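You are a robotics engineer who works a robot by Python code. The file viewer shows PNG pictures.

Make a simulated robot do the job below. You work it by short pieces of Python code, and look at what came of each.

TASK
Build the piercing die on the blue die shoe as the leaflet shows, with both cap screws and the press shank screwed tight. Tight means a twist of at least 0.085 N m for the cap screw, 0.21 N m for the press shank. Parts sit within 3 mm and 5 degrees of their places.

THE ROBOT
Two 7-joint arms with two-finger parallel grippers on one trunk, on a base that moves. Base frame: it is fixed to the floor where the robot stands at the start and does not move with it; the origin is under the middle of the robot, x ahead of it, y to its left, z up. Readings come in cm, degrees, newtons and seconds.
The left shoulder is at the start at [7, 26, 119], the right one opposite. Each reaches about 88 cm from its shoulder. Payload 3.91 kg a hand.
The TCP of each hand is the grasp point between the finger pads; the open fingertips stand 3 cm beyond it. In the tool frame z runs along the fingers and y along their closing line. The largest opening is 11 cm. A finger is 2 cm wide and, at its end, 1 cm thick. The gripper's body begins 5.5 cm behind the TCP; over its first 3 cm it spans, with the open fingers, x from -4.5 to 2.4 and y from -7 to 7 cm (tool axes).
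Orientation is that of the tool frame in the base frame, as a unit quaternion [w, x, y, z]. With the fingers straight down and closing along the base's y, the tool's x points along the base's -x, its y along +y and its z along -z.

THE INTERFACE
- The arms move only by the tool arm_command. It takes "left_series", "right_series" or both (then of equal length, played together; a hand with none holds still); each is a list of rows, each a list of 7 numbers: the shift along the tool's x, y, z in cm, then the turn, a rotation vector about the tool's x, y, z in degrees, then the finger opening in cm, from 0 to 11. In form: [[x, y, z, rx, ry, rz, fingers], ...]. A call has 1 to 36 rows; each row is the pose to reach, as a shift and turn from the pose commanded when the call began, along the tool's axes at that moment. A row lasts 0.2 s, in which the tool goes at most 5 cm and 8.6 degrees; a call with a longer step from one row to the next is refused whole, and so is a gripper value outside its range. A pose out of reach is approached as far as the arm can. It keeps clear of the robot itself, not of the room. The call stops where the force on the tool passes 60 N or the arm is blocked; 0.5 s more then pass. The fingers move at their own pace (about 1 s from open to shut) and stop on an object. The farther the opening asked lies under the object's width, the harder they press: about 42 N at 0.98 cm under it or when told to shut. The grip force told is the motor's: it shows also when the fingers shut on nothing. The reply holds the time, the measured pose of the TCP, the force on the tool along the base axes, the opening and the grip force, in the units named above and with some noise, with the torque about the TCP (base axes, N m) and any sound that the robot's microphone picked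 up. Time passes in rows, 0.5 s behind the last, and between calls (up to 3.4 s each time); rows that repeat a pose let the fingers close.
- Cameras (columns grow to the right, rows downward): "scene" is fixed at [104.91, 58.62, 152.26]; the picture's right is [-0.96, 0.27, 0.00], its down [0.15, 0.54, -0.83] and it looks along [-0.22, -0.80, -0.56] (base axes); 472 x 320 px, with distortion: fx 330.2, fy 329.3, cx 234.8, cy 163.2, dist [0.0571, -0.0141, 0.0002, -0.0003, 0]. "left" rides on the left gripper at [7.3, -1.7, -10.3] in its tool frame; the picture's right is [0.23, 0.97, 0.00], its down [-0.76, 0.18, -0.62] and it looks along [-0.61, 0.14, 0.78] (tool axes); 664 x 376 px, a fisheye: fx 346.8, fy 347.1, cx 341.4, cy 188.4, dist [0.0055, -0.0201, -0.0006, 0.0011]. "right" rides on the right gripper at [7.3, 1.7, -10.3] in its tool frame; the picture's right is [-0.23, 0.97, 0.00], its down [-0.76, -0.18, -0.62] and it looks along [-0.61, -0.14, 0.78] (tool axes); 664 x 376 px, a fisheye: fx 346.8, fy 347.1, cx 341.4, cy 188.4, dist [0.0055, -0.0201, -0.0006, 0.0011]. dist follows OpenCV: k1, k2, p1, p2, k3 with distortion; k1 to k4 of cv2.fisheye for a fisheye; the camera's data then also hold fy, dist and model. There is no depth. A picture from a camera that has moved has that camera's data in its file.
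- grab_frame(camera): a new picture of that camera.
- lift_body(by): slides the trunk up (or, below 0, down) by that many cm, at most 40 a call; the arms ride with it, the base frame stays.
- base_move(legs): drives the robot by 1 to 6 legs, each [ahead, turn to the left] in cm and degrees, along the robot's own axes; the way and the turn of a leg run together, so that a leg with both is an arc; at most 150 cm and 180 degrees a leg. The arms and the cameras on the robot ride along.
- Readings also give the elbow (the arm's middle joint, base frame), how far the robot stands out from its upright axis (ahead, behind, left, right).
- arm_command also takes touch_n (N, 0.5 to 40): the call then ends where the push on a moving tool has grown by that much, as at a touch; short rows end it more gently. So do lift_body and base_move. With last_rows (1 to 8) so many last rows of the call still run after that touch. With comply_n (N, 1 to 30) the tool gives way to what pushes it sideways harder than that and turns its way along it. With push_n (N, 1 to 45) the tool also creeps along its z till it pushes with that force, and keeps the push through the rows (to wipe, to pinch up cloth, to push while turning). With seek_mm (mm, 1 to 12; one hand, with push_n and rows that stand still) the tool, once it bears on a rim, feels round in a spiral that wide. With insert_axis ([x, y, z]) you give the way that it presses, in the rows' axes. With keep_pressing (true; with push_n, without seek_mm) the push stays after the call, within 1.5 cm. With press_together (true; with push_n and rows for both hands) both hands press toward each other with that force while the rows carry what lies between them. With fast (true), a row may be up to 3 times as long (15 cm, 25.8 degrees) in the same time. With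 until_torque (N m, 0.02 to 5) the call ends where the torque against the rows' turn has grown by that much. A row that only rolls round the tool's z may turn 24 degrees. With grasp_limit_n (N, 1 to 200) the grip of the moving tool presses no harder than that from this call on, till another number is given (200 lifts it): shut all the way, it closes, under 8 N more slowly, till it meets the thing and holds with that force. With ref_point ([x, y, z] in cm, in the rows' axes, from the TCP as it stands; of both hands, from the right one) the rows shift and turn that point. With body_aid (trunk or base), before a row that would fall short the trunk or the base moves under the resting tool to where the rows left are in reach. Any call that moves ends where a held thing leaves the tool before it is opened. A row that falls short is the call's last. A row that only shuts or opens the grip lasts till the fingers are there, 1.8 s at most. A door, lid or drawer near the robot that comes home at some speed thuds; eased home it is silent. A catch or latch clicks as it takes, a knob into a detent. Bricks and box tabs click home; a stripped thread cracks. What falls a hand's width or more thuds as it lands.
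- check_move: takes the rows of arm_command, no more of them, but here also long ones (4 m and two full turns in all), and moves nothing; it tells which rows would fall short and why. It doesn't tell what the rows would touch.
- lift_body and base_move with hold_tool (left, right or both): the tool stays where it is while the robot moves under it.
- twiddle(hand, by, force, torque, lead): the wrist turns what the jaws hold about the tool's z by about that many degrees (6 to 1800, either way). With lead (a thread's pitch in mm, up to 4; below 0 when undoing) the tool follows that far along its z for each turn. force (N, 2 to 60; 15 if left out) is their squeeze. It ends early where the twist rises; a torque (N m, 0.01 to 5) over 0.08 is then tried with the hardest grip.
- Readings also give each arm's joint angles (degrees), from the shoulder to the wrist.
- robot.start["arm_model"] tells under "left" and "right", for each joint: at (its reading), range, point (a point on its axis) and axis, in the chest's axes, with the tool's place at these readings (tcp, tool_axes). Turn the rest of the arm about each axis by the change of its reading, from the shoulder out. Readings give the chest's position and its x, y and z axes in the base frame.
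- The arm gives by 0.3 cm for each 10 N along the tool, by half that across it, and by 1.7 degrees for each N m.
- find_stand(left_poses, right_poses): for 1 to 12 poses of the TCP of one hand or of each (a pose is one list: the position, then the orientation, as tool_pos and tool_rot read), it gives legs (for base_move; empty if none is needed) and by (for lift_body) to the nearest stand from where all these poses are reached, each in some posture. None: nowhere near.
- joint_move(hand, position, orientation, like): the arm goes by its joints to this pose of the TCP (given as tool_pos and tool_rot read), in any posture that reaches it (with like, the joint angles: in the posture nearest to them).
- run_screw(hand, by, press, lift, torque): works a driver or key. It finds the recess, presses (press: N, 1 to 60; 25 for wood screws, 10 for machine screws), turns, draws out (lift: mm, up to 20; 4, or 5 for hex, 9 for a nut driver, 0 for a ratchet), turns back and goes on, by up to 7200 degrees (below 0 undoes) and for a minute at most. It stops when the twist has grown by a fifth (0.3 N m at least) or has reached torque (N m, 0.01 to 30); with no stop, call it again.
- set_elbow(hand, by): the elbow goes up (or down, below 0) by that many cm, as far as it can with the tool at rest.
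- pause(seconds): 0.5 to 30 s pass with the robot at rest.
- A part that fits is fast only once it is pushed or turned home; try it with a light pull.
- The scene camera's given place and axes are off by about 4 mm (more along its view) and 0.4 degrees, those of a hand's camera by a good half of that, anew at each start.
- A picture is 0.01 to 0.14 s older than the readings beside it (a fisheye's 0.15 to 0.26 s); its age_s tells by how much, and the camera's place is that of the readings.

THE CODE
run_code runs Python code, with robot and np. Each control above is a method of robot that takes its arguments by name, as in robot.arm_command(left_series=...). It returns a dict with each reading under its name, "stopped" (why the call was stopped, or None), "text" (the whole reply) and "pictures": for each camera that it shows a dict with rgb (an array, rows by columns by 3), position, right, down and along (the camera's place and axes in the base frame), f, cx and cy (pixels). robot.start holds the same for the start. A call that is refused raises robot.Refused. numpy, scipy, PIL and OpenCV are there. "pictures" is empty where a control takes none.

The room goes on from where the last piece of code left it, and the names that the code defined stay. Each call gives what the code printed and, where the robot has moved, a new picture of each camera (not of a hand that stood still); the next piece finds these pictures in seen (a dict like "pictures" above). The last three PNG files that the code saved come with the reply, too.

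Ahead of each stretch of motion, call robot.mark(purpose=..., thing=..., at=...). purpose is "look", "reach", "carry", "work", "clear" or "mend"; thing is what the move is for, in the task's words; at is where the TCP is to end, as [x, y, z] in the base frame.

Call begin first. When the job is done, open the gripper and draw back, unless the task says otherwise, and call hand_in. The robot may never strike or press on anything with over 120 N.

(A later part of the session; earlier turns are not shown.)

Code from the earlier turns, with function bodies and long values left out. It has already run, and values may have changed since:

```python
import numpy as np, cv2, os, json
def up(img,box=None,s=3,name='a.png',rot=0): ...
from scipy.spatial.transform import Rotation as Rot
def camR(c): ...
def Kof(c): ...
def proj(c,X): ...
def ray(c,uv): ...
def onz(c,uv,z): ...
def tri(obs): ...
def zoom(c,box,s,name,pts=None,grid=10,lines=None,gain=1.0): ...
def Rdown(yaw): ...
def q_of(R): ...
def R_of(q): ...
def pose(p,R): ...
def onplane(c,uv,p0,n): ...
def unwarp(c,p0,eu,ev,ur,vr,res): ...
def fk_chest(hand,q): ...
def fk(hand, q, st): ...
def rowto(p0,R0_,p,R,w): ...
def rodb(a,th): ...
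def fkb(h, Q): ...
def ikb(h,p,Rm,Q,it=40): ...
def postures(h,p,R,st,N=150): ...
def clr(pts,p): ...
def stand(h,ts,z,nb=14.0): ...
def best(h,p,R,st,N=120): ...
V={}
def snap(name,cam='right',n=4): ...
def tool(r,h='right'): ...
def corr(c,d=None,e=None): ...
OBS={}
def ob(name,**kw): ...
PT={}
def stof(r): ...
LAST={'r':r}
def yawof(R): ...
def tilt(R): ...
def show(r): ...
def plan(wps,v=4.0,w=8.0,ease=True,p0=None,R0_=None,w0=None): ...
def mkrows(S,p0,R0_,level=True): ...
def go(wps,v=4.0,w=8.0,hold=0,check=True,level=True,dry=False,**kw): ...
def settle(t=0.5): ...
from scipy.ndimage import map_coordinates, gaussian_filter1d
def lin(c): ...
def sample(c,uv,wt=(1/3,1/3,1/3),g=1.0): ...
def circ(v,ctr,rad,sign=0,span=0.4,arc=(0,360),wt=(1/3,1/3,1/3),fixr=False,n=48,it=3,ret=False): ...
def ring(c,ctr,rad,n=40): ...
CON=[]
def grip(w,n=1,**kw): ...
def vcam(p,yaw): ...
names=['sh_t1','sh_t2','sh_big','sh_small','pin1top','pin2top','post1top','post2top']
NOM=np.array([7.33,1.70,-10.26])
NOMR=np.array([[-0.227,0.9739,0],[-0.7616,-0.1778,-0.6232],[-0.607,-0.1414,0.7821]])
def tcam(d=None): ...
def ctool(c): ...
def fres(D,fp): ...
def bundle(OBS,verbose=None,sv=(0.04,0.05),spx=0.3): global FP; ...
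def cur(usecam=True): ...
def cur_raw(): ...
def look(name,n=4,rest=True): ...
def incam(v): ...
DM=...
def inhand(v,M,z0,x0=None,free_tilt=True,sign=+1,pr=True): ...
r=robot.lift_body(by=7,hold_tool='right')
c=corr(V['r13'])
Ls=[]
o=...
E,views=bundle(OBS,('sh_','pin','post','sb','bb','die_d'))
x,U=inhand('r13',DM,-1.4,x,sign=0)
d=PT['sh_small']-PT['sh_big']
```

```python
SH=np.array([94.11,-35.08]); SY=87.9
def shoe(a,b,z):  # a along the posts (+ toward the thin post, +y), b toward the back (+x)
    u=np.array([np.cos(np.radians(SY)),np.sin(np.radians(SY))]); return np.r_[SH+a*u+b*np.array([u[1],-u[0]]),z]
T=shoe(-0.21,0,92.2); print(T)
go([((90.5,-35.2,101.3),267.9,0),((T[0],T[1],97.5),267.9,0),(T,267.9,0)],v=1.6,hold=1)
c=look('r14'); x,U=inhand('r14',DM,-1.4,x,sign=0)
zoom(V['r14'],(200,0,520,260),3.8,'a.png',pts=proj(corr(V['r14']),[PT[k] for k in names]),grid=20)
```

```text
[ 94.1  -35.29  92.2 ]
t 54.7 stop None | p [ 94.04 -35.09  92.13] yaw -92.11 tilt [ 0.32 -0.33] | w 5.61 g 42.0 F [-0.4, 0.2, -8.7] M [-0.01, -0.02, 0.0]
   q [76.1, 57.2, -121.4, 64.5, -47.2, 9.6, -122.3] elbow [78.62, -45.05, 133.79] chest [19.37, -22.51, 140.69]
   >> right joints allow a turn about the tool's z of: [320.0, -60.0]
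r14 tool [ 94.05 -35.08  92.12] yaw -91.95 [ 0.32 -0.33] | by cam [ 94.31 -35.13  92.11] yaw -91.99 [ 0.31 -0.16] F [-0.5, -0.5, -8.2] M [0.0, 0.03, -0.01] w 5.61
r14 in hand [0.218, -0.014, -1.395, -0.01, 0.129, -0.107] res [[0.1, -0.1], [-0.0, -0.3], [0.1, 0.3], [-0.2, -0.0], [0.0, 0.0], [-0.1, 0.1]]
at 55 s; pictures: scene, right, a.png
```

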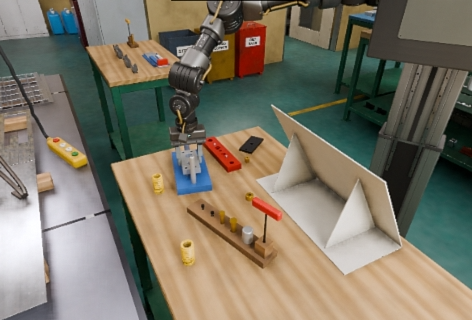

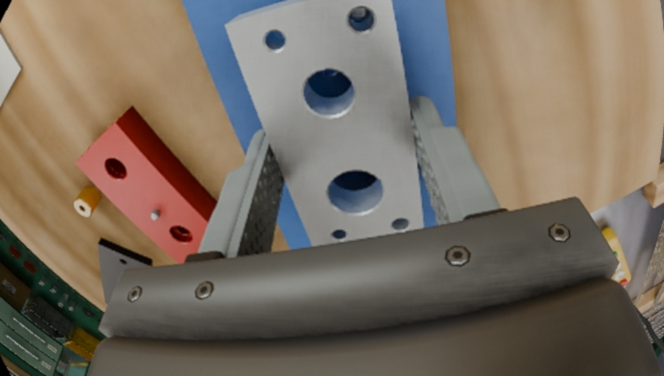

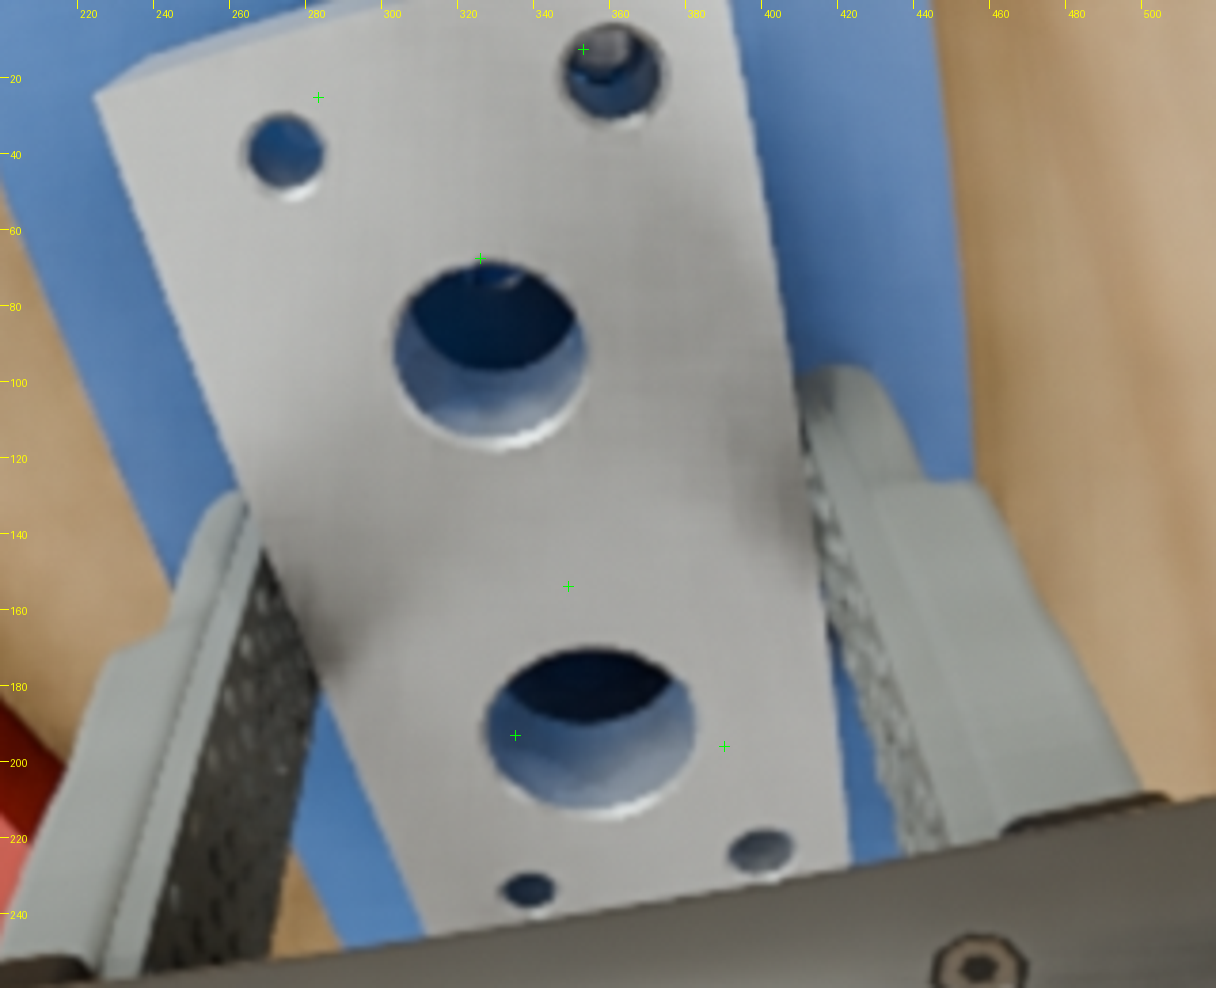

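```python
def edge(c,A,B,span=0.35,sign=0,wt=(1/3,)*3,n=30):
    """edge points near the 3D horizontal segment A-B; returns 3D points (in the plane z=A[2])"""
    A=np.array(A,float); B=np.array(B,float); d=(B-A)/np.linalg.norm(B-A); nr=np.array([-d[1],d[0],0]); rs=np.linspace(-span,span,71)
    X=np.linspace(A,B,n)[:,None]+nr*rs[None,:,None]; I=sample(c,proj(c,X),wt); G=gaussian_filter1d(I,2,axis=1,order=1,mode='nearest'); G=np.abs(G) if sign==0 else G*sign
    out=[]
    for i in range(n):
        w=(G[i]-0.6*G[i].max()).clip(0); out.append(X[i,35]+nr*(w*rs).sum()/(w.sum()+1e-12))
    return np.array(out)
def linefit(Pn):
    m=Pn.mean(0); d=np.linalg.svd(Pn[:,:2]-m[:2])[2][0]; d*=np.sign(d@(Pn[-1]-Pn[0])[:2]); r=(Pn[:,:2]-m[:2])@np.array([-d[1],d[0]])
    return m,np.degrees(np.arctan2(d[1],d[0])),r.std()
hc=incam('r14'); zs=87.3-92.12; BW=(1,0,-1)
for a,b in [((445.3,3),(455.7,122)),((186,3),(243,152))]:
    A,B=onz(hc,[a,b],zs); print('shoe edge',linefit(edge(hc,A,B,wt=BW)))
zp=x[2]
for a,b in [((391.5,3),(407,92)),((226,30),(260,122))]:
    A,B=onz(hc,[a,b],zp); print('plate edge',linefit(edge(hc,A,B,wt=BW,span=.2)))
c13=corr(V['r13'],None,V['r13']['E']); A,B=onz(c13,[(522.7,3),(519.3,172)],87.3); Pn=edge(c13,A,B,wt=BW); m,a,s=linefit(Pn); print('r13 back edge',m,a,s,(m[:2]-SH)@np.array([np.sin(np.radians(SY)),-np.cos(np.radians(SY))]))
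zp2=88.35-92.12
print('pin',onz(hc,(358.3,11.3),zp2),'hole',onz(hc,U[2],x[2]))
zoom(V['r14'],(340,0,380,40),20,'a.png',grid=5,gain=1.4,lines=[ring(hc,(*onz(hc,U[2],x[2])[:2],zp2),.35),ring(hc,(*onz(hc,U[2],x[2])[:2],x[2]-1.6),.41)])
zoom(V['r14'],(60,90,230,280),6,'b.png',pts=proj(corr(V['r14']),[PT[k] for k in PT if k.startswith(('red','sb','blk'))]))
```

```text
shoe edge (array([ 1.39, -5.48, -4.82]), np.float64(179.95175918441012), np.float64(0.005765943511768543))
shoe edge (array([ 3.2 ,  5.64, -4.82]), np.float64(179.96026101655897), np.float64(0.005308296766716535))
plate edge (array([ 3.68, -2.84, -1.4 ]), np.float64(179.9991644593814), np.float64(0.005935557275180197))
plate edge (array([ 3.97,  2.82, -1.4 ]), np.float64(179.8923516776098), np.float64(0.004110442456391507))
r13 back edge [ 99.58 -37.88  87.3 ] -92.04191963689928 0.008100861826008353 5.573295253702269
pin [ 4.86 -1.72 -3.77] hole [ 5.03 -1.72 -1.4 ]
at 55 s; pictures: a.png, b.png
```

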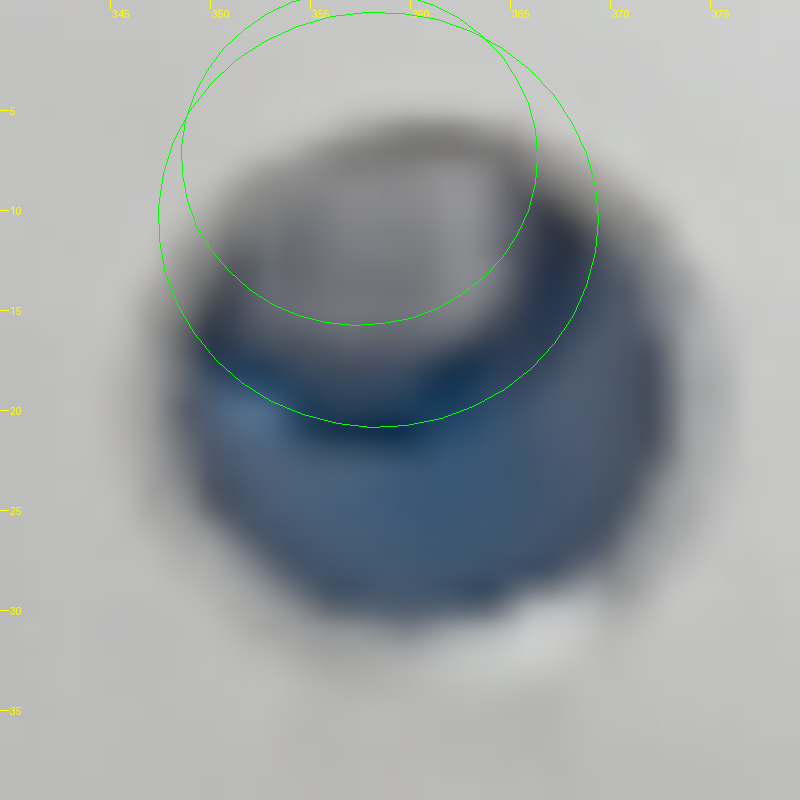

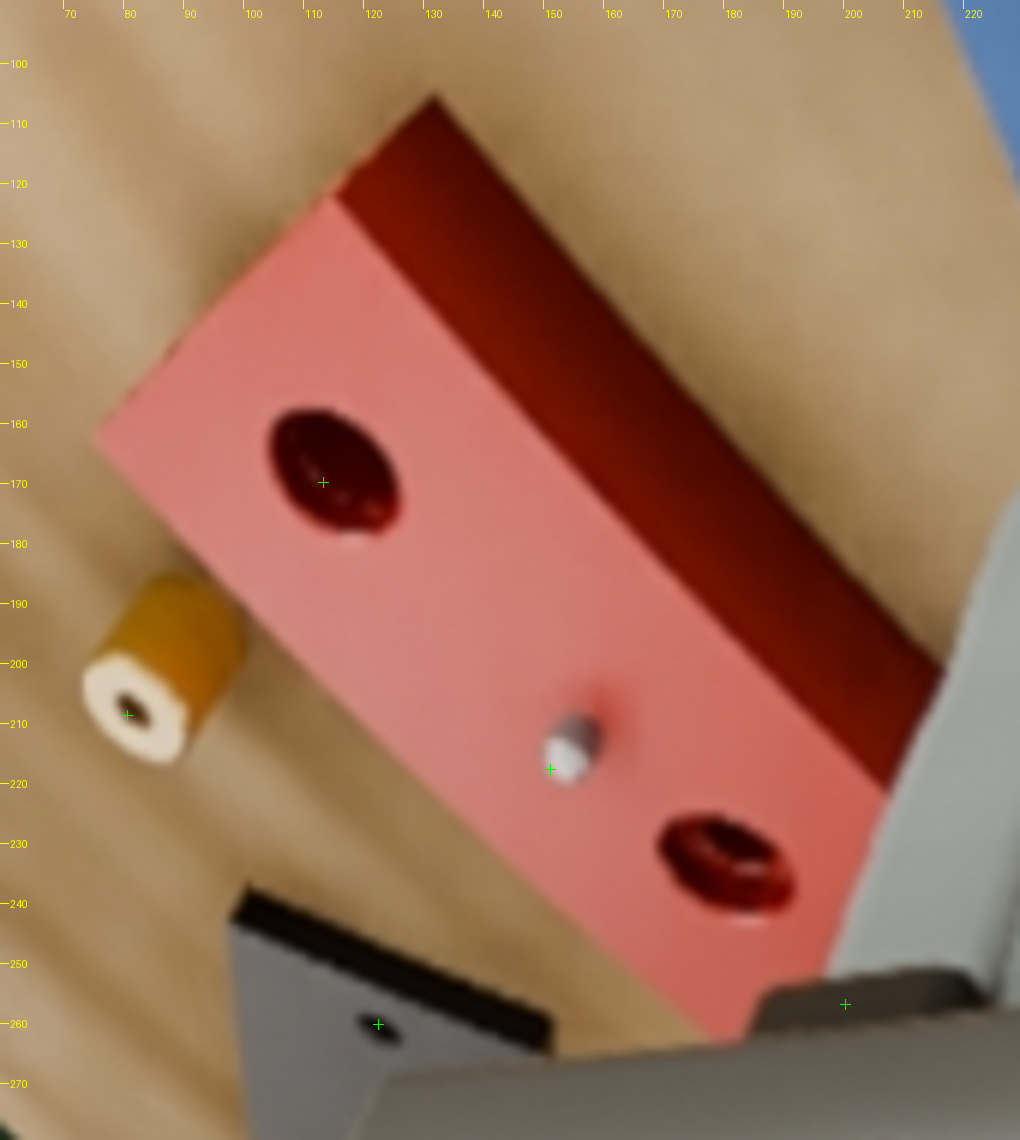

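```python
def rel(d,n=1,rot=(0,0,0),w=None,hold=0,pre=None,**kw):
    """d: shift in tool axes, split into n rows"""
    w=LAST['wcmd'] if w is None else w; d=np.array(d,float); rot=np.array(rot,float)
    rows=[[*map(float,d*(i+1)/n),*map(float,rot*(i+1)/n),float(w)] for i in range(n)]; rows+=[rows[-1]]*hold
    r=robot.arm_command(right_series=rows,**kw); LAST['r']=r; LAST['wcmd']=w; show(r); return r
def shoeedges(v,zs):
    hc=incam(v); o=[]
    for A,B in [((6.5,-5.5,zs),(-0.5,-5.5,zs)),((6.5,5.6,zs),(1.5,5.6,zs))]:
        o.append(linefit(edge(hc,A,B,wt=BW,span=.45)))
    print('shoe centre y %.3f half %.3f ang %.2f %.2f rms %.3f %.3f'%((o[0][0][1]+o[1][0][1])/2,(o[1][0][1]-o[0][0][1])/2,o[0][1]%360-180,o[1][1]%360-180,o[0][2],o[1][2])); return o
rel((-0.12,-0.09,0.5),2,hold=1)
c=look('r15'); shoeedges('r15',87.3-c['tp'][2]); hc=incam('r15'); zp2=88.35-c['tp'][2]
zoom(V['r15'],(340,0,380,40),20,'a.png',grid=5,gain=1.4,lines=[ring(hc,(5.03,-1.72,zp2),.29),ring(hc,(5.03,-1.72,-3.0),.41)])
```

```text
t 56.3 stop None | p [ 94.01 -35.3   91.63] yaw -91.95 tilt [ 0.4  -0.09] | w 5.61 g 42.6 F [0.9, 1.3, -6.3] M [0.02, -0.06, 0.05]
   q [75.3, 57.2, -121.3, 64.2, -46.3, 9.7, -122.5] elbow [78.43, -44.82, 133.52] chest [19.38, -22.48, 140.69]
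   >> right joints allow a turn about the tool's z of: [330.0, -60.0]
r15 tool [ 93.99 -35.31  91.64] yaw -91.95 [ 0.4  -0.09] | by cam [ 94.   -35.31  91.45] yaw -91.94 [ 0.38 -0.  ] F [0.8, 1.8, -6.8] M [0.09, -0.07, 0.04] w 5.61
shoe centre y -0.039 half 5.581 ang -1.81 -0.16 rms 0.055 0.004
at 57 s; pictures: scene, right, a.png
```

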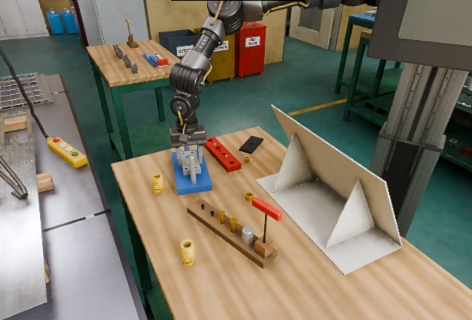

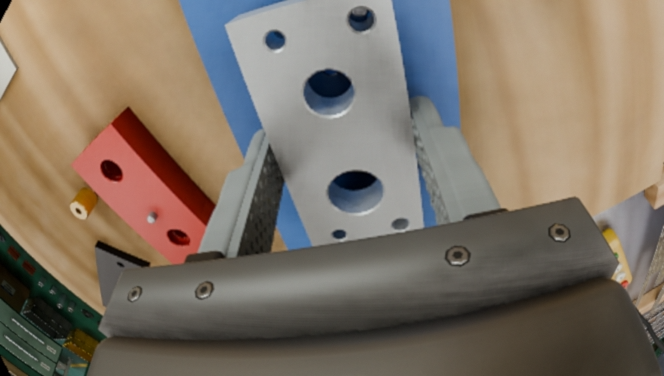

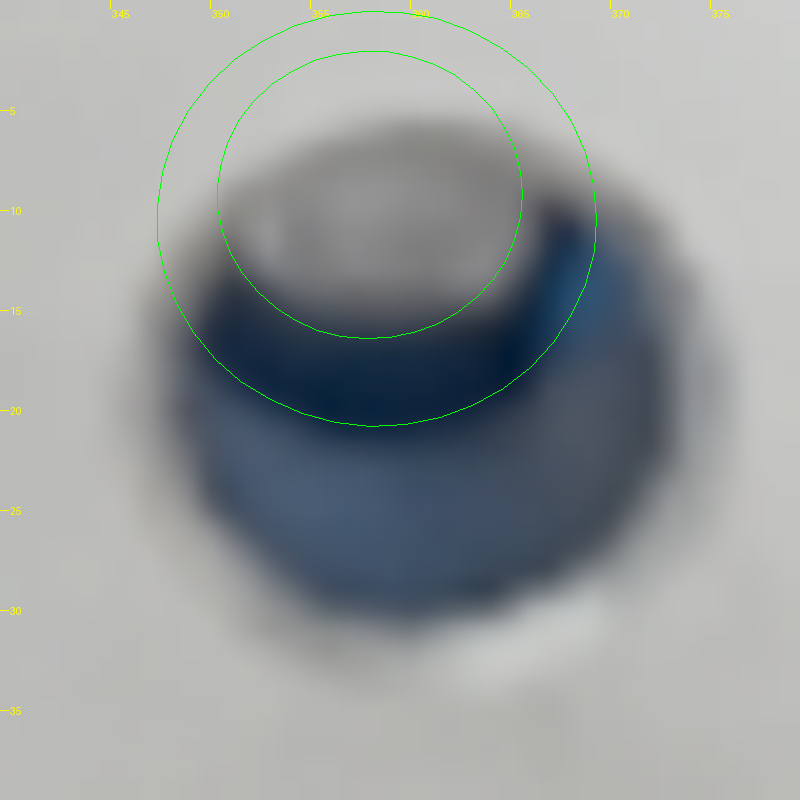

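```python
robot.mark(purpose="carry",thing="die plate",at=[94.05,-35.27,90.35])
rows=[[0.05,0.03,0.12*(i+1),0,0,0,0] for i in range(16)]
r=robot.arm_command(right_series=rows,touch_n=12); LAST['r']=r; show(r)
c=look('r16'); x,U=inhand('r16',DM,-1.4,x,sign=0)
zoom(V['r16'],(200,0,520,260),3.8,'a.png',grid=20,gain=1.2)
```

```text
t 60.3 stop stopped in row 15 (right hand): the force on the tool changed by as much as was asked; the commanded pose now lies on the row's line, as far along as the tool got | p [ 94.14 -35.13  90.67] yaw -91.94 tilt [-0.32  0.01] | w 5.61 g 42.2 F [0.4, 0.1, -6.1] M [-0.09, -0.07, 0.01]
   q [73.5, 55.7, -121.3, 61.4, -45.4, 11.3, -122.8] elbow [78.33, -44.39, 132.88] chest [19.34, -22.48, 140.68]
   >> right joints allow a turn about the tool's z of: [330.0, -60.0]
   >> stopped in row 15 (right hand): the force on the tool changed by as much as was asked; the commanded pose now lies on the row's line, as far along as the tool got
r16 tool [ 94.12 -35.13  90.69] yaw -92.11 [ 0.16 -0.  ] | by cam [ 94.1  -35.24  90.5 ] yaw -92.13 [0.26 0.  ] F [1.7, 1.1, -6.3] M [0.07, 0.07, 0.01] w 5.61
r16 in hand [0.208, -0.013, -1.408, 0.12, 0.143, -0.046] res [[0.1, -0.1], [-0.0, -0.2], [0.1, 0.4], [-0.2, -0.1], [-0.0, -0.0], [0.1, 0.1]]
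at 61 s; pictures: scene, right, a.png
```

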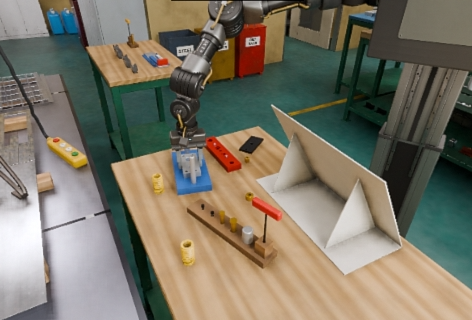

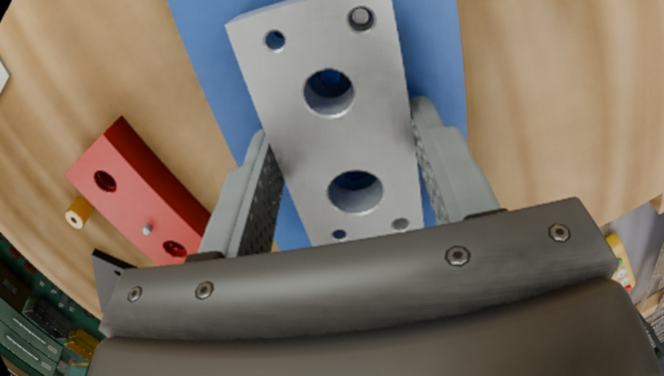

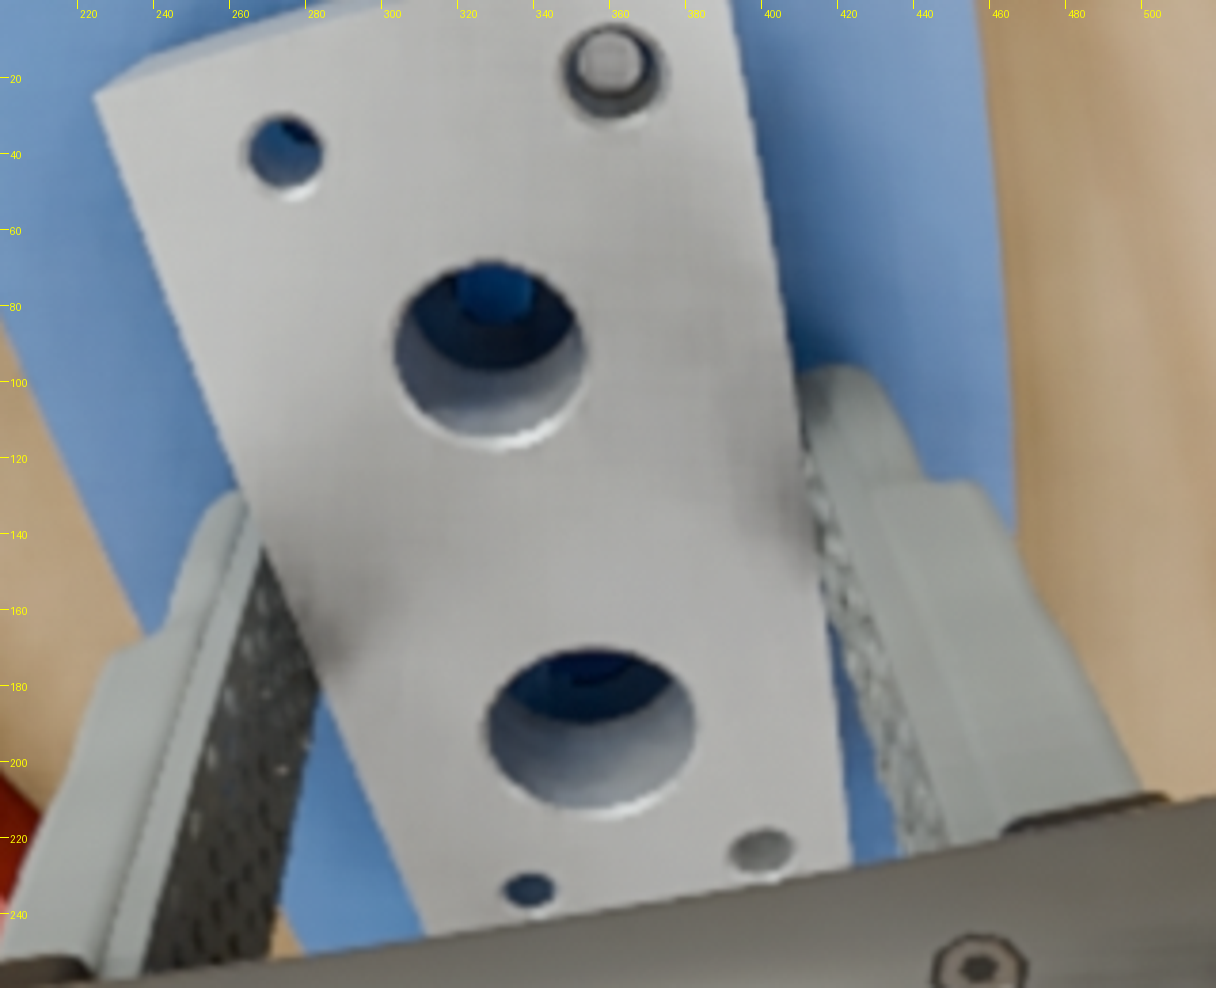

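```python
robot.mark(purpose="clear",thing="die plate",at=[94.1,-35.2,101])
rows=[[0,0,0,0,0,0,7.2]]*2+[[0,0,-z,0,0,0,7.2] for z in (0.6,1.8,3.2,4.2,4.5)]
r=robot.arm_command(right_series=rows); LAST['r']=r; LAST['wcmd']=7.2; show(r)
c=look('r17'); x,U=inhand('r17',DM,-5.95,[0.2,0,-5.95,0,0,0],sign=0); print('plate top z',c['tp'][2]+x[2],ctool(c)[0][2]+x[2])
zoom(V['r17'],(180,0,520,260),3.6,'a.png',grid=20,gain=1.2)
```

```text
t 63.3 stop None | p [ 94.01 -35.12  94.98] yaw -92.11 tilt [ 0.16 -0.  ] | w 7.18 g 0.1 F [-1.1, 0.2, -0.2] M [0.0, 0.0, -0.01]
   q [80.0, 59.7, -120.7, 68.6, -51.0, 8.4, -122.5] elbow [78.28, -46.21, 135.57] chest [19.27, -22.47, 140.87]
   >> right joints allow a turn about the tool's z of: [320.0, -60.0]
r17 tool [ 94.   -35.12  94.97] yaw -92.11 [ 0.16 -0.  ] | by cam [ 94.02 -35.16  94.87] yaw -92.09 [0.13 0.03] F [0.6, 0.7, -0.5] M [-0.01, -0.01, -0.02] w 7.18
r17 in hand [0.138, -0.064, -5.782, 0.599, -0.239, -0.109] res [[-0.1, -0.1], [0.1, -0.0], [0.0, -0.0], [-0.0, 0.0], [-0.0, 0.1], [0.1, -0.0]]
plate top z 89.1876504111359 89.08978188393442
at 64 s; pictures: scene, right, a.png
```

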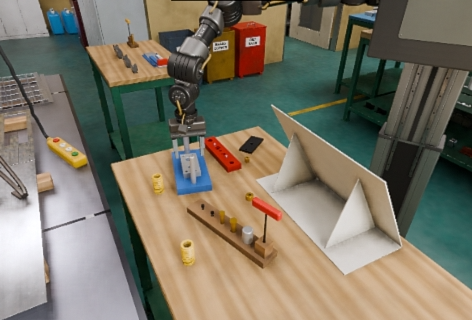

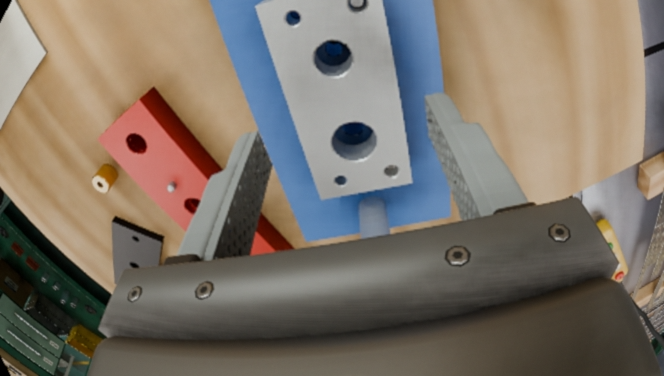

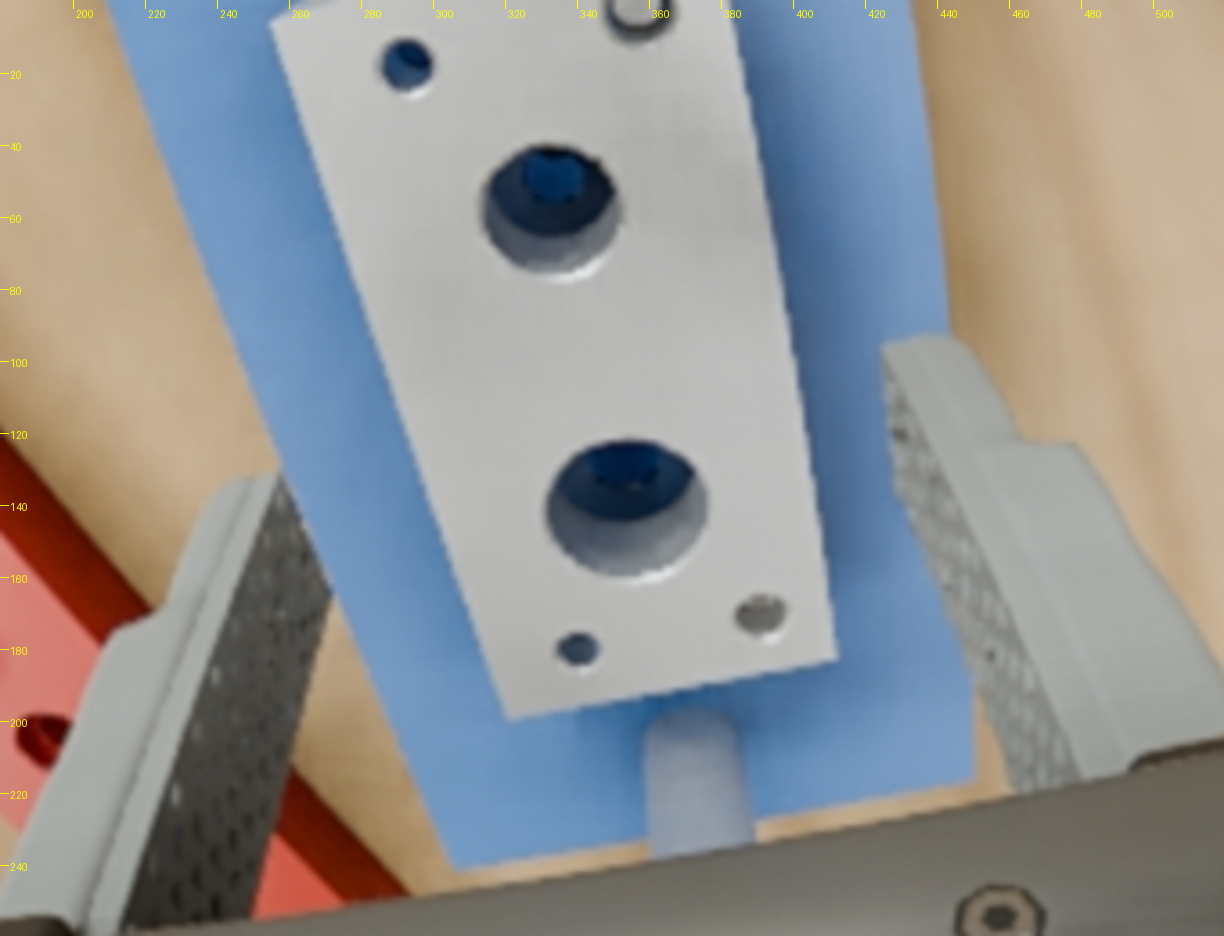

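```python
def cur():
    p,R=tool(LAST['r']); c=robot.grab_frame(camera='right')['pictures']['right']; p2,R2=ctool(c)
    return (p+p2)/2,Rot.concatenate([R,R2]).mean()
def look(name,n=4,rest=True):
    if rest: LAST['r']=robot.pause(seconds=0.5)
    c=snap(name,'right',n); p,R=cur_raw(); c['w']=LAST['r']['right_width']; p2,R2=ctool(c)
    pm=(p+p2)/2; Rm=Rot.concatenate([R,R2]).mean(); c['tp']=pm; c['tR']=Rm; c['raw']=(p,R,p2,R2)
    c['position']=pm+Rm.apply(NOM); c['right'],c['down'],c['along']=Rm.apply(NOMR)
    print(name,'tool',pm,'diff',p2-p,'yaw %.2f'%yawof(Rm),tilt(Rm),'F',LAST['r']['right_force'],'M',LAST['r']['right_moment'],'w',c['w']); return c
# use the mean of both pose readings in the older views too
for v in ['r6b','r8','r12','r13','r14','r15','r16','r17']:
    c=V[v]; p2,R2=ctool(c); pm=(c['tp']+p2)/2; Rm=Rot.concatenate([c['tR'],R2]).mean(); c['raw']=(c['tp'],c['tR'],p2,R2); c['tp']=pm; c['tR']=Rm
    c['position']=pm+Rm.apply(NOM); c['right'],c['down'],c['along']=Rm.apply(NOMR)
robot.mark(purpose="reach",thing="cap screw",at=[93.88,-13.64,89.9])
go([((94,-34.5,101.2),268,6),((94,-22,101.2),290,3.2),((93.88,-13.64,96),300.6,3.0),((93.88,-13.64,92.6),300.6,3.0)],v=3.0)
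c=look('r18')
zoom(V['r18'],(250,0,450,200),6,'a.png',pts=proj(corr(c),[PT['scr1'],PT['scr2']]),gain=1.4)
```

```text
t 67.0 stop None | p [ 93.57 -13.63  92.71] yaw -59.23 tilt [0.21 0.14] | w 3.05 g 0.1 F [-0.6, -0.3, 0.2] M [0.02, 0.0, 0.01]
   q [77.2, 29.0, -124.0, 44.0, -52.0, 18.7, -143.5] elbow [77.36, -26.8, 131.38] chest [19.23, -22.43, 140.87]
   >> right joints allow a turn about the tool's z of: [360.0, -40.0]
r18 tool [ 93.74 -13.71  92.66] diff [ 0.16 -0.04 -0.06] yaw -59.28 [0.15 0.15] F [0.2, 0.7, -0.3] M [-0.03, -0.01, -0.01] w 3.05
at 67 s; pictures: scene, right, a.png
```

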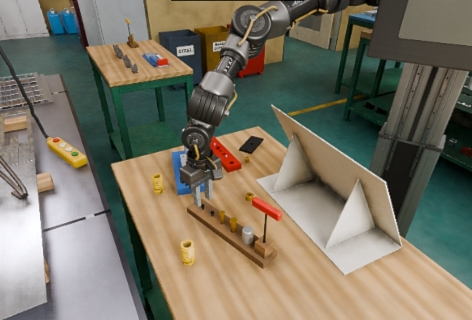

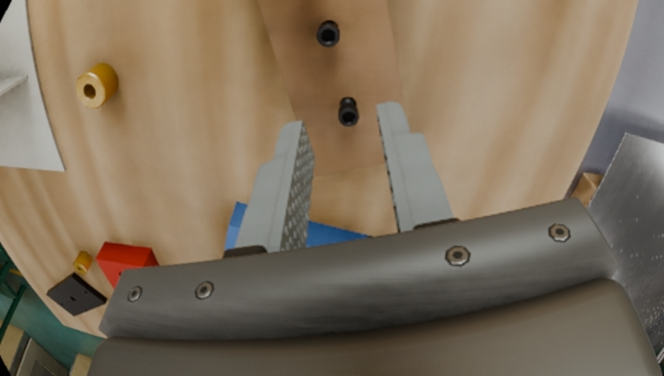

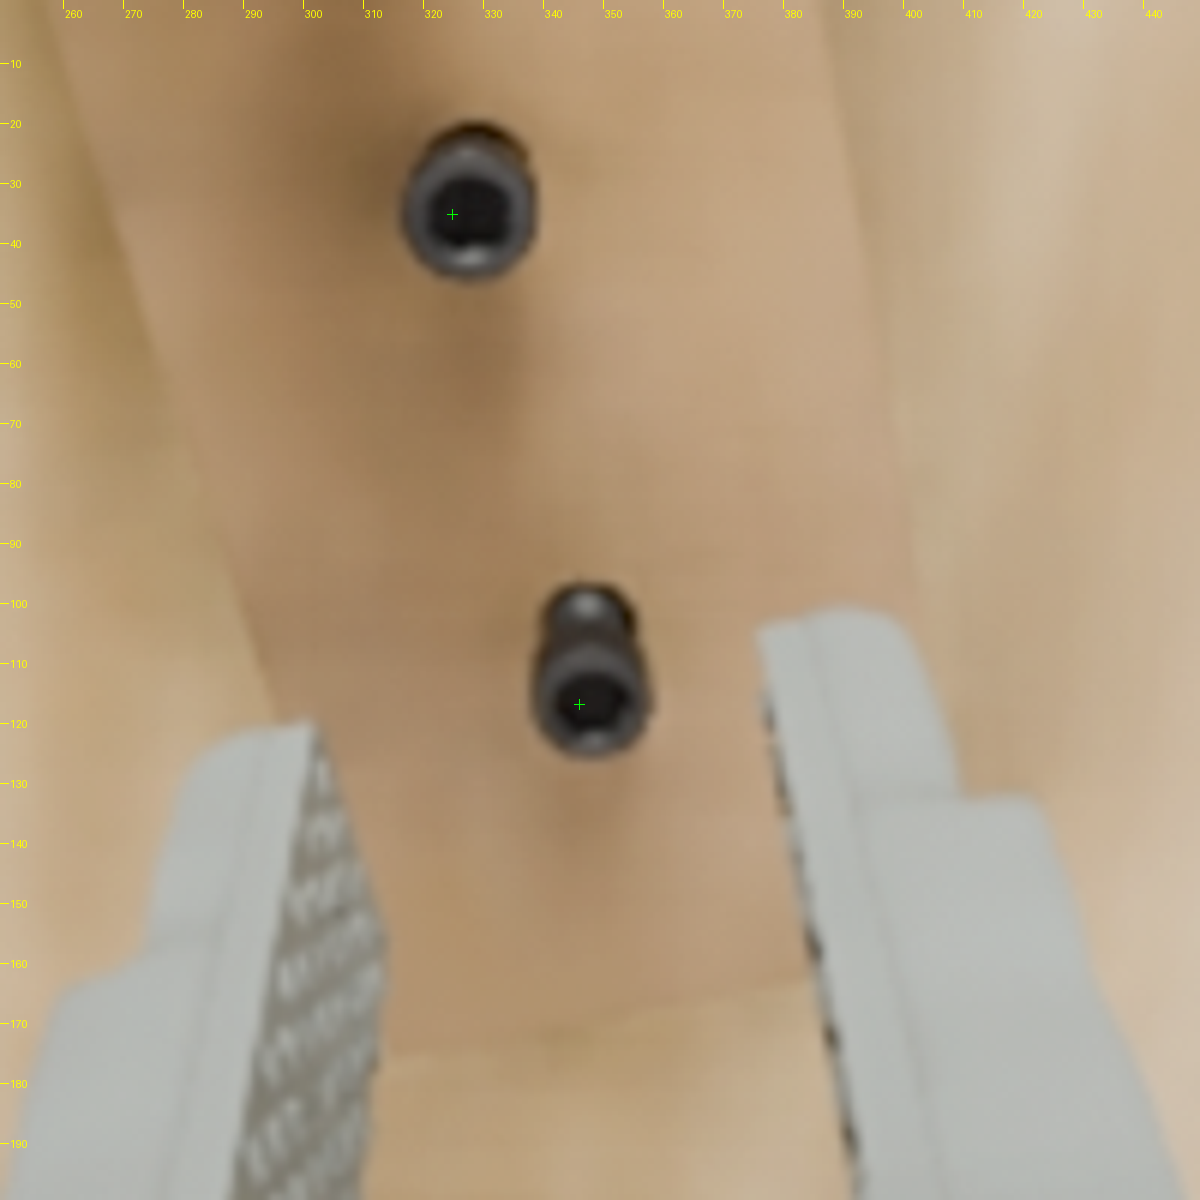

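```python
c=corr(V['r18'])
for nme,uv in [('scr1',(348,116.5)),('scr2',(327.7,35))]:
    o=circ('r18',onz(c,uv,88.4),.47,+1,0.25,arc=(215,385)); o2=circ('r18',onz(c,uv,88.4),.27,+1,0.3); print(nme,o[:4],o2[:4]); ob(nme,r18=tuple(o2[2]))
o=circ('r18',PT['bb'],.49,+1,0.35); ob('bb',r18=tuple(o[2])); print(o[:4])
for v in('r14','r17','r18'):
    o=circ(v,PT['sb'],.27,+1,0.5); print(v,o[:4]); 
    if v!='r18': ob('sb',**{v:tuple(o[2])})
SVD=(0.05,0.05)
E,views=bundle(OBS,('scr','bb','sb','sh_b','pin','post'),sv=SVD)
for v in views: print(v,V[v]['E'])
def cc(v): return corr(V[v],None,V[v].get('E'))
u=np.array([np.cos(np.radians(120.6)),np.sin(np.radians(120.6))])
for z in(86.3,86.6,86.9):
    print(z,onz(cc('r18'),[(318,175),(380,163.6)],z)[:,:2]@u,onz(cc('r8'),[(452,101),(530,84.5)],z)[:,:2]@u)
hc=incam('r18'); zt=V['r18']['tp'][2]-V['r18']['E'][2]*0.78
print('head in hand',onz(hc,OBS['scr1']['r18'],PT['scr1'][2]-zt),'hole',onz(hc,(347.3,103),86.6-zt))
```

```text
scr1 (array([ 93.97, -13.6 ,  88.4 ]), np.float64(0.457336129211402), array([348.3 , 117.68]), np.float64(0.00474106298181004)) (array([ 93.94, -13.55,  88.4 ]), np.float64(0.28419977161082466), array([348.16, 116.63]), np.float64(0.008446156049931236))
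scr2 (array([ 91.93, -10.13,  88.4 ]), np.float64(0.478720602064287), array([327.84,  35.98]), np.float64(0.0027766566558286836)) (array([ 91.91, -10.09,  88.4 ]), np.float64(0.28761970780973806), array([327.78,  35.07]), np.float64(0.007641363331522905))
(array([ 78.9 , -16.41,  86.78]), np.float64(0.4867368771512961), array([89.11, 91.  ]), np.float64(0.006314847866198657))
r14 (array([ 73.38, -36.6 ,  86.83]), np.float64(0.250498630522961), array([ 81.71, 208.  ]), np.float64(0.008518511204447132))
r17 (array([ 73.33, -36.56,  86.83]), np.float64(0.25034032834143527), array([ 99.44, 184.17]), np.float64(0.00999495020181958))
r18 (array([ 73.36, -36.54,  86.83]), np.float64(0.2442384892359318), array([ 78.69, 268.21]), np.float64(0.009960775397184367))
right [-0.136, 0.026, 0.002, -0.359, 0.159, 0.068] sd [0.02 0.08 0.1  0.09 0.06 0.06] finger [3.   0.99 0.09] res [-0.17  0.14 -0.48  0.48 -0.14 -0.12  0.18  0.76  0.04  0.15  0.49 -0.01 -0.59  0.09  0.06 -1.79  0.14 -0.22]
sh_big [ 94.02 -37.46  87.36] [0.05 0.04 0.14] {'r3': (0.1, 0.1), 'l2': (-0.0, -0.1), 'r13': (-0.0, 0.1)}
post1top [ 93.73 -43.83  97.13] [0.07 0.05 0.13] {'r3': (0.2, 0.1), 'l2': (-0.2, 0.0), 's1': (0.1, 0.0)}
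post2top [ 94.36 -26.21  97.13] [0.05 0.04 0.13] {'r3': (0.3, -0.0), 'l2': (-0.1, 0.3), 's1': (0.1, 0.3), 'r4': (-0.1, -0.1)}
pin1top [ 95.62 -39.93  88.4 ] [0.05 0.04 0.14] {'r3': (0.3, 0.1), 'l2': (0.0, 0.2), 's1': (0.0, 0.0), 'r13': (-0.1, -0.0)}
pin2top [ 96.   -30.32  88.4 ] [0.04 0.03 0.14] {'r3': (-0.2, -0.1), 'l2': (-0.1, -0.4), 's1': (-0.1, -0.2), 'r13': (0.2, 0.0)}
sb [ 73.34 -36.61  86.82] [0.04 0.03 0.13] {'r3': (-0.0, 0.1), 'l2': (-0.2, -0.2), 'r0': (-0.1, 0.2), 's1': (-0.0, -0.1), 'r13': (-0.0, -0.2), 'r14': (-0.0, 0.0), 'r17': (0.1, 0.1)}
bb [ 78.85 -16.45  86.77] [0.04 0.03 0.13] {'r3': (-0.1, -0.0), 'l3': (-0.1, -0.2), 's1': (-0.3, 0.1), 'r5': (-0.1, -0.0), 'r8': (-0.0, 0.2), 'r12': (-0.1, 0.0), 'r18': (0.0, 0.1)}
scr1 [ 93.87 -13.59  88.39] [0.03 0.03 0.12] {'r5': (0.0, 0.0), 'r4': (-0.1, 0.0), 'l2': (0.8, -0.1), 's1': (-0.0, 0.3), 'r8': (0.1, -0.2), 'r18': (0.0, -0.0)}
scr2 [ 91.84 -10.12  88.4 ] [0.03 0.03 0.13] {'r8': (-0.1, -0.2), 'r4': (0.1, 0.1), 'l2': (0.4, 0.2), 's1': (-0.1, -0.2), 'r18': (-0.1, -0.0)}
l0 [ 0.   -0.01  0.    0.01  0.    0.02]
l2 [-0.06  0.15  0.23  0.06 -0.01 -0.03]
l3 [ 0.03  0.04 -0.07 -0.09 -0.   -0.03]
r0 [ 0.03  0.03 -0.   -0.03  0.03 -0.01]
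r12 [-0.02  0.02 -0.01 -0.01 -0.01 -0.  ]
r13 [ 0.05 -0.02 -0.01  0.02  0.01  0.04]
r14 [-0.01  0.01 -0.01 -0.   -0.01 -0.  ]
r17 [ 0.01  0.02  0.01 -0.01  0.01 -0.01]
r18 [-0.07 -0.    0.01 -0.   -0.01 -0.01]
r3 [ 0.17  0.06 -0.02 -0.08  0.01  0.04]
r4 [ 0.12 -0.01 -0.03  0.01  0.05  0.04]
r5 [ 0.01 -0.02 -0.05 -0.   -0.09 -0.  ]
r6b [-0.01  0.02  0.02  0.   -0.   -0.01]
r8 [-0.01 -0.09  0.01  0.03 -0.01  0.  ]
s1 [ 0.  0.  0. -0.  0. -0.]
86.3 [-63.92 -63.94] [-63.16 -63.15]
86.6 [-63.71 -63.73] [-63.32 -63.31]
86.9 [-63.5  -63.52] [-63.48 -63.47]
head in hand [ 0.02 -0.23 -4.27] hole [-0.1  -0.2  -6.06]
at 67 s; pictures: none, as the robot has not moved
```

```python
rows=[[0,0.23,0.9,0,0,0,2.4],[0,0.23,1.9,0,0,0,2.2],[0,0.23,2.55,0,0,0,2.2],[0,0.23,2.55,0,0,0,2.2]]
r=robot.arm_command(right_series=rows); LAST['r']=r; LAST['wcmd']=2.2; show(r)
c=look('r19'); hc=incam('r19'); zt=c['tp'][2]
zoom(V['r19'],(290,80,410,200),9,'a.png',pts=proj(hc,[(0,0,88.39-zt),(0,0,86.9-zt)]),gain=1.4)
```

```text
t 68.7 stop None | p [ 94.07 -13.52  90.  ] yaw -59.23 tilt [0.17 0.3 ] | w 2.28 g 0.0 F [0.2, -1.1, 1.0] M [0.01, -0.02, 0.03]
   q [73.0, 24.7, -126.6, 34.0, -49.2, 23.9, -144.9] elbow [75.85, -24.73, 128.8] chest [19.27, -22.45, 140.87]
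   >> right joints allow a turn about the tool's z of: [340.0, -40.0]
r19 tool [ 94.09 -13.56  90.09] diff [ 0.01 -0.07  0.17] yaw -59.28 [0.15 0.16] F [0.2, -0.3, 0.6] M [0.02, 0.01, 0.0] w 2.28
at 69 s; pictures: scene, right, a.png
```

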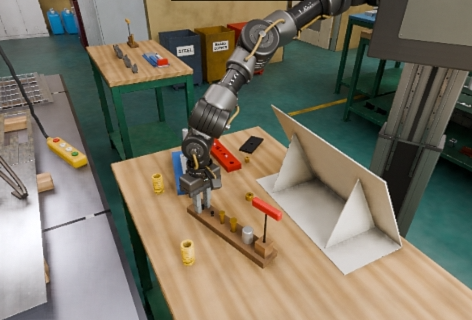

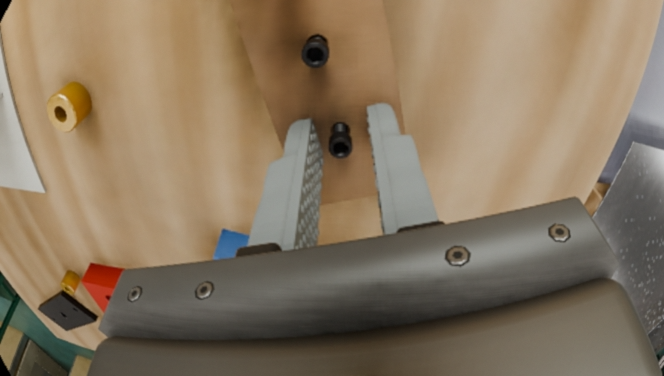

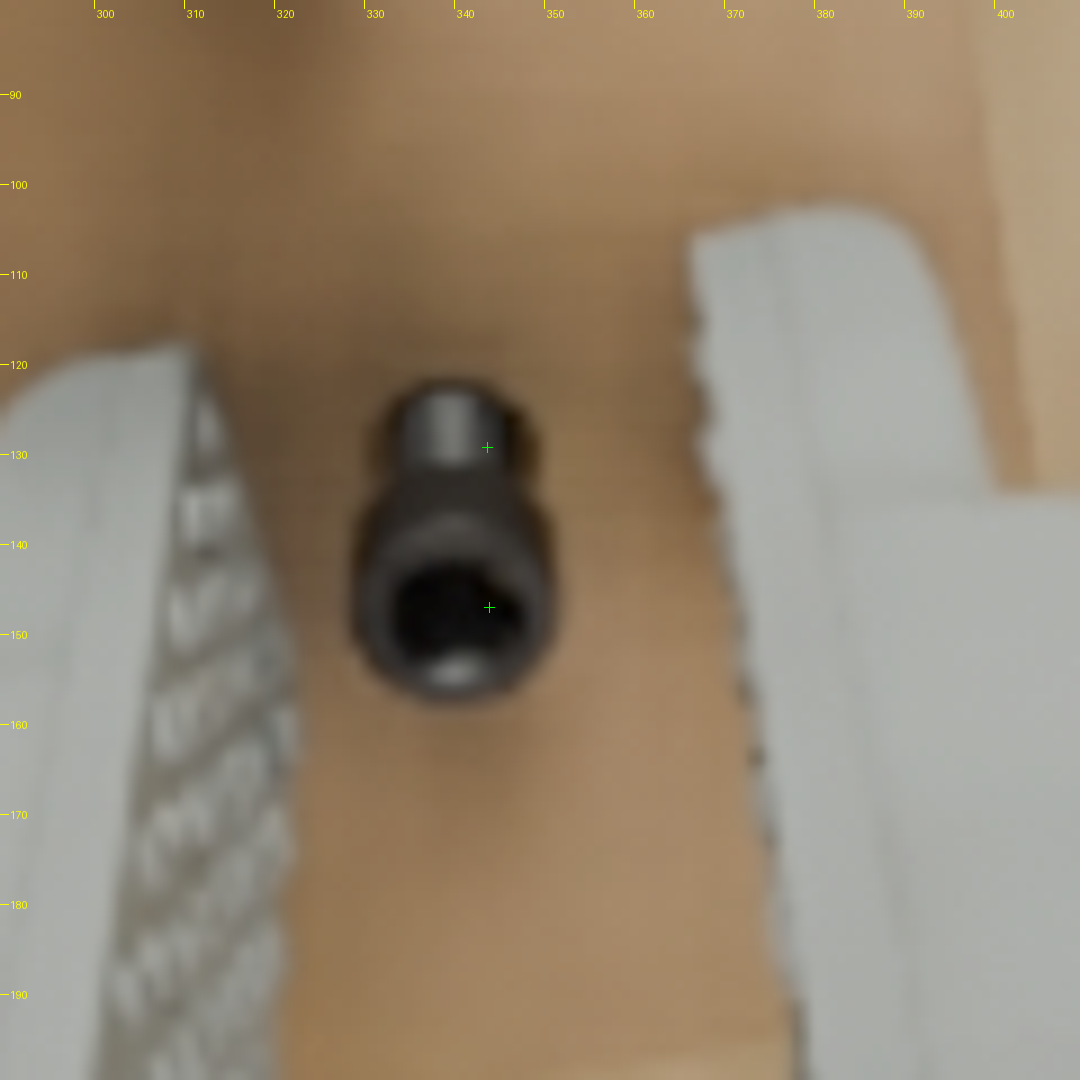

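```python
rows=[[0,-0.11,0,0,0,0,2.2],[0,-0.11,0,0,0,0,0],[0,-0.11,0,0,0,0,0]]
r=robot.arm_command(right_series=rows); LAST['r']=r; LAST['wcmd']=0; show(r)
robot.mark(purpose="carry",thing="cap screw",at=shoe(4.8,-1.3,92.4).tolist())
rows=[[0,0,-z,0,0,0,0] for z in (0.3,0.8,1.5,2.4,3.6,4.5)]
r=robot.arm_command(right_series=rows); LAST['r']=r; show(r)
c=look('r20'); hc=incam('r20')
zoom(V['r20'],(290,70,410,190),9,'a.png',pts=proj(hc,[(0,0,-z) for z in(1.7,2.3,3,3.5,4,4.5,5)]),gain=1.4)
```

```text
t 70.2 stop None | p [ 93.76 -13.46  90.13] yaw -59.23 tilt [0.21 0.14] | w 0.87 g 41.8 F [0.1, -0.6, -0.2] M [0.03, -0.01, 0.0]
   q [73.2, 25.2, -126.1, 35.4, -49.3, 22.9, -144.6] elbow [75.76, -24.89, 128.8] chest [19.27, -22.46, 140.87]
   >> right joints allow a turn about the tool's z of: [340.0, -40.0]
t 71.8 stop None | p [ 93.89 -13.73  94.63] yaw -59.23 tilt [0.21 0.14] | w 0.87 g 41.8 F [0.2, -0.1, 0.3] M [0.01, -0.01, 0.02]
   q [79.5, 30.4, -123.7, 47.0, -53.5, 18.0, -143.1] elbow [77.79, -27.44, 133.13] chest [19.25, -22.47, 140.87]
   >> right joints allow a turn about the tool's z of: [360.0, -40.0]
r20 tool [ 93.92 -13.69  94.57] diff [-0.01  0.04 -0.08] yaw -59.31 [0.14 0.18] F [0.1, -0.1, 0.4] M [0.02, -0.01, 0.01] w 0.87
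at 72 s; pictures: scene, right, a.png
```

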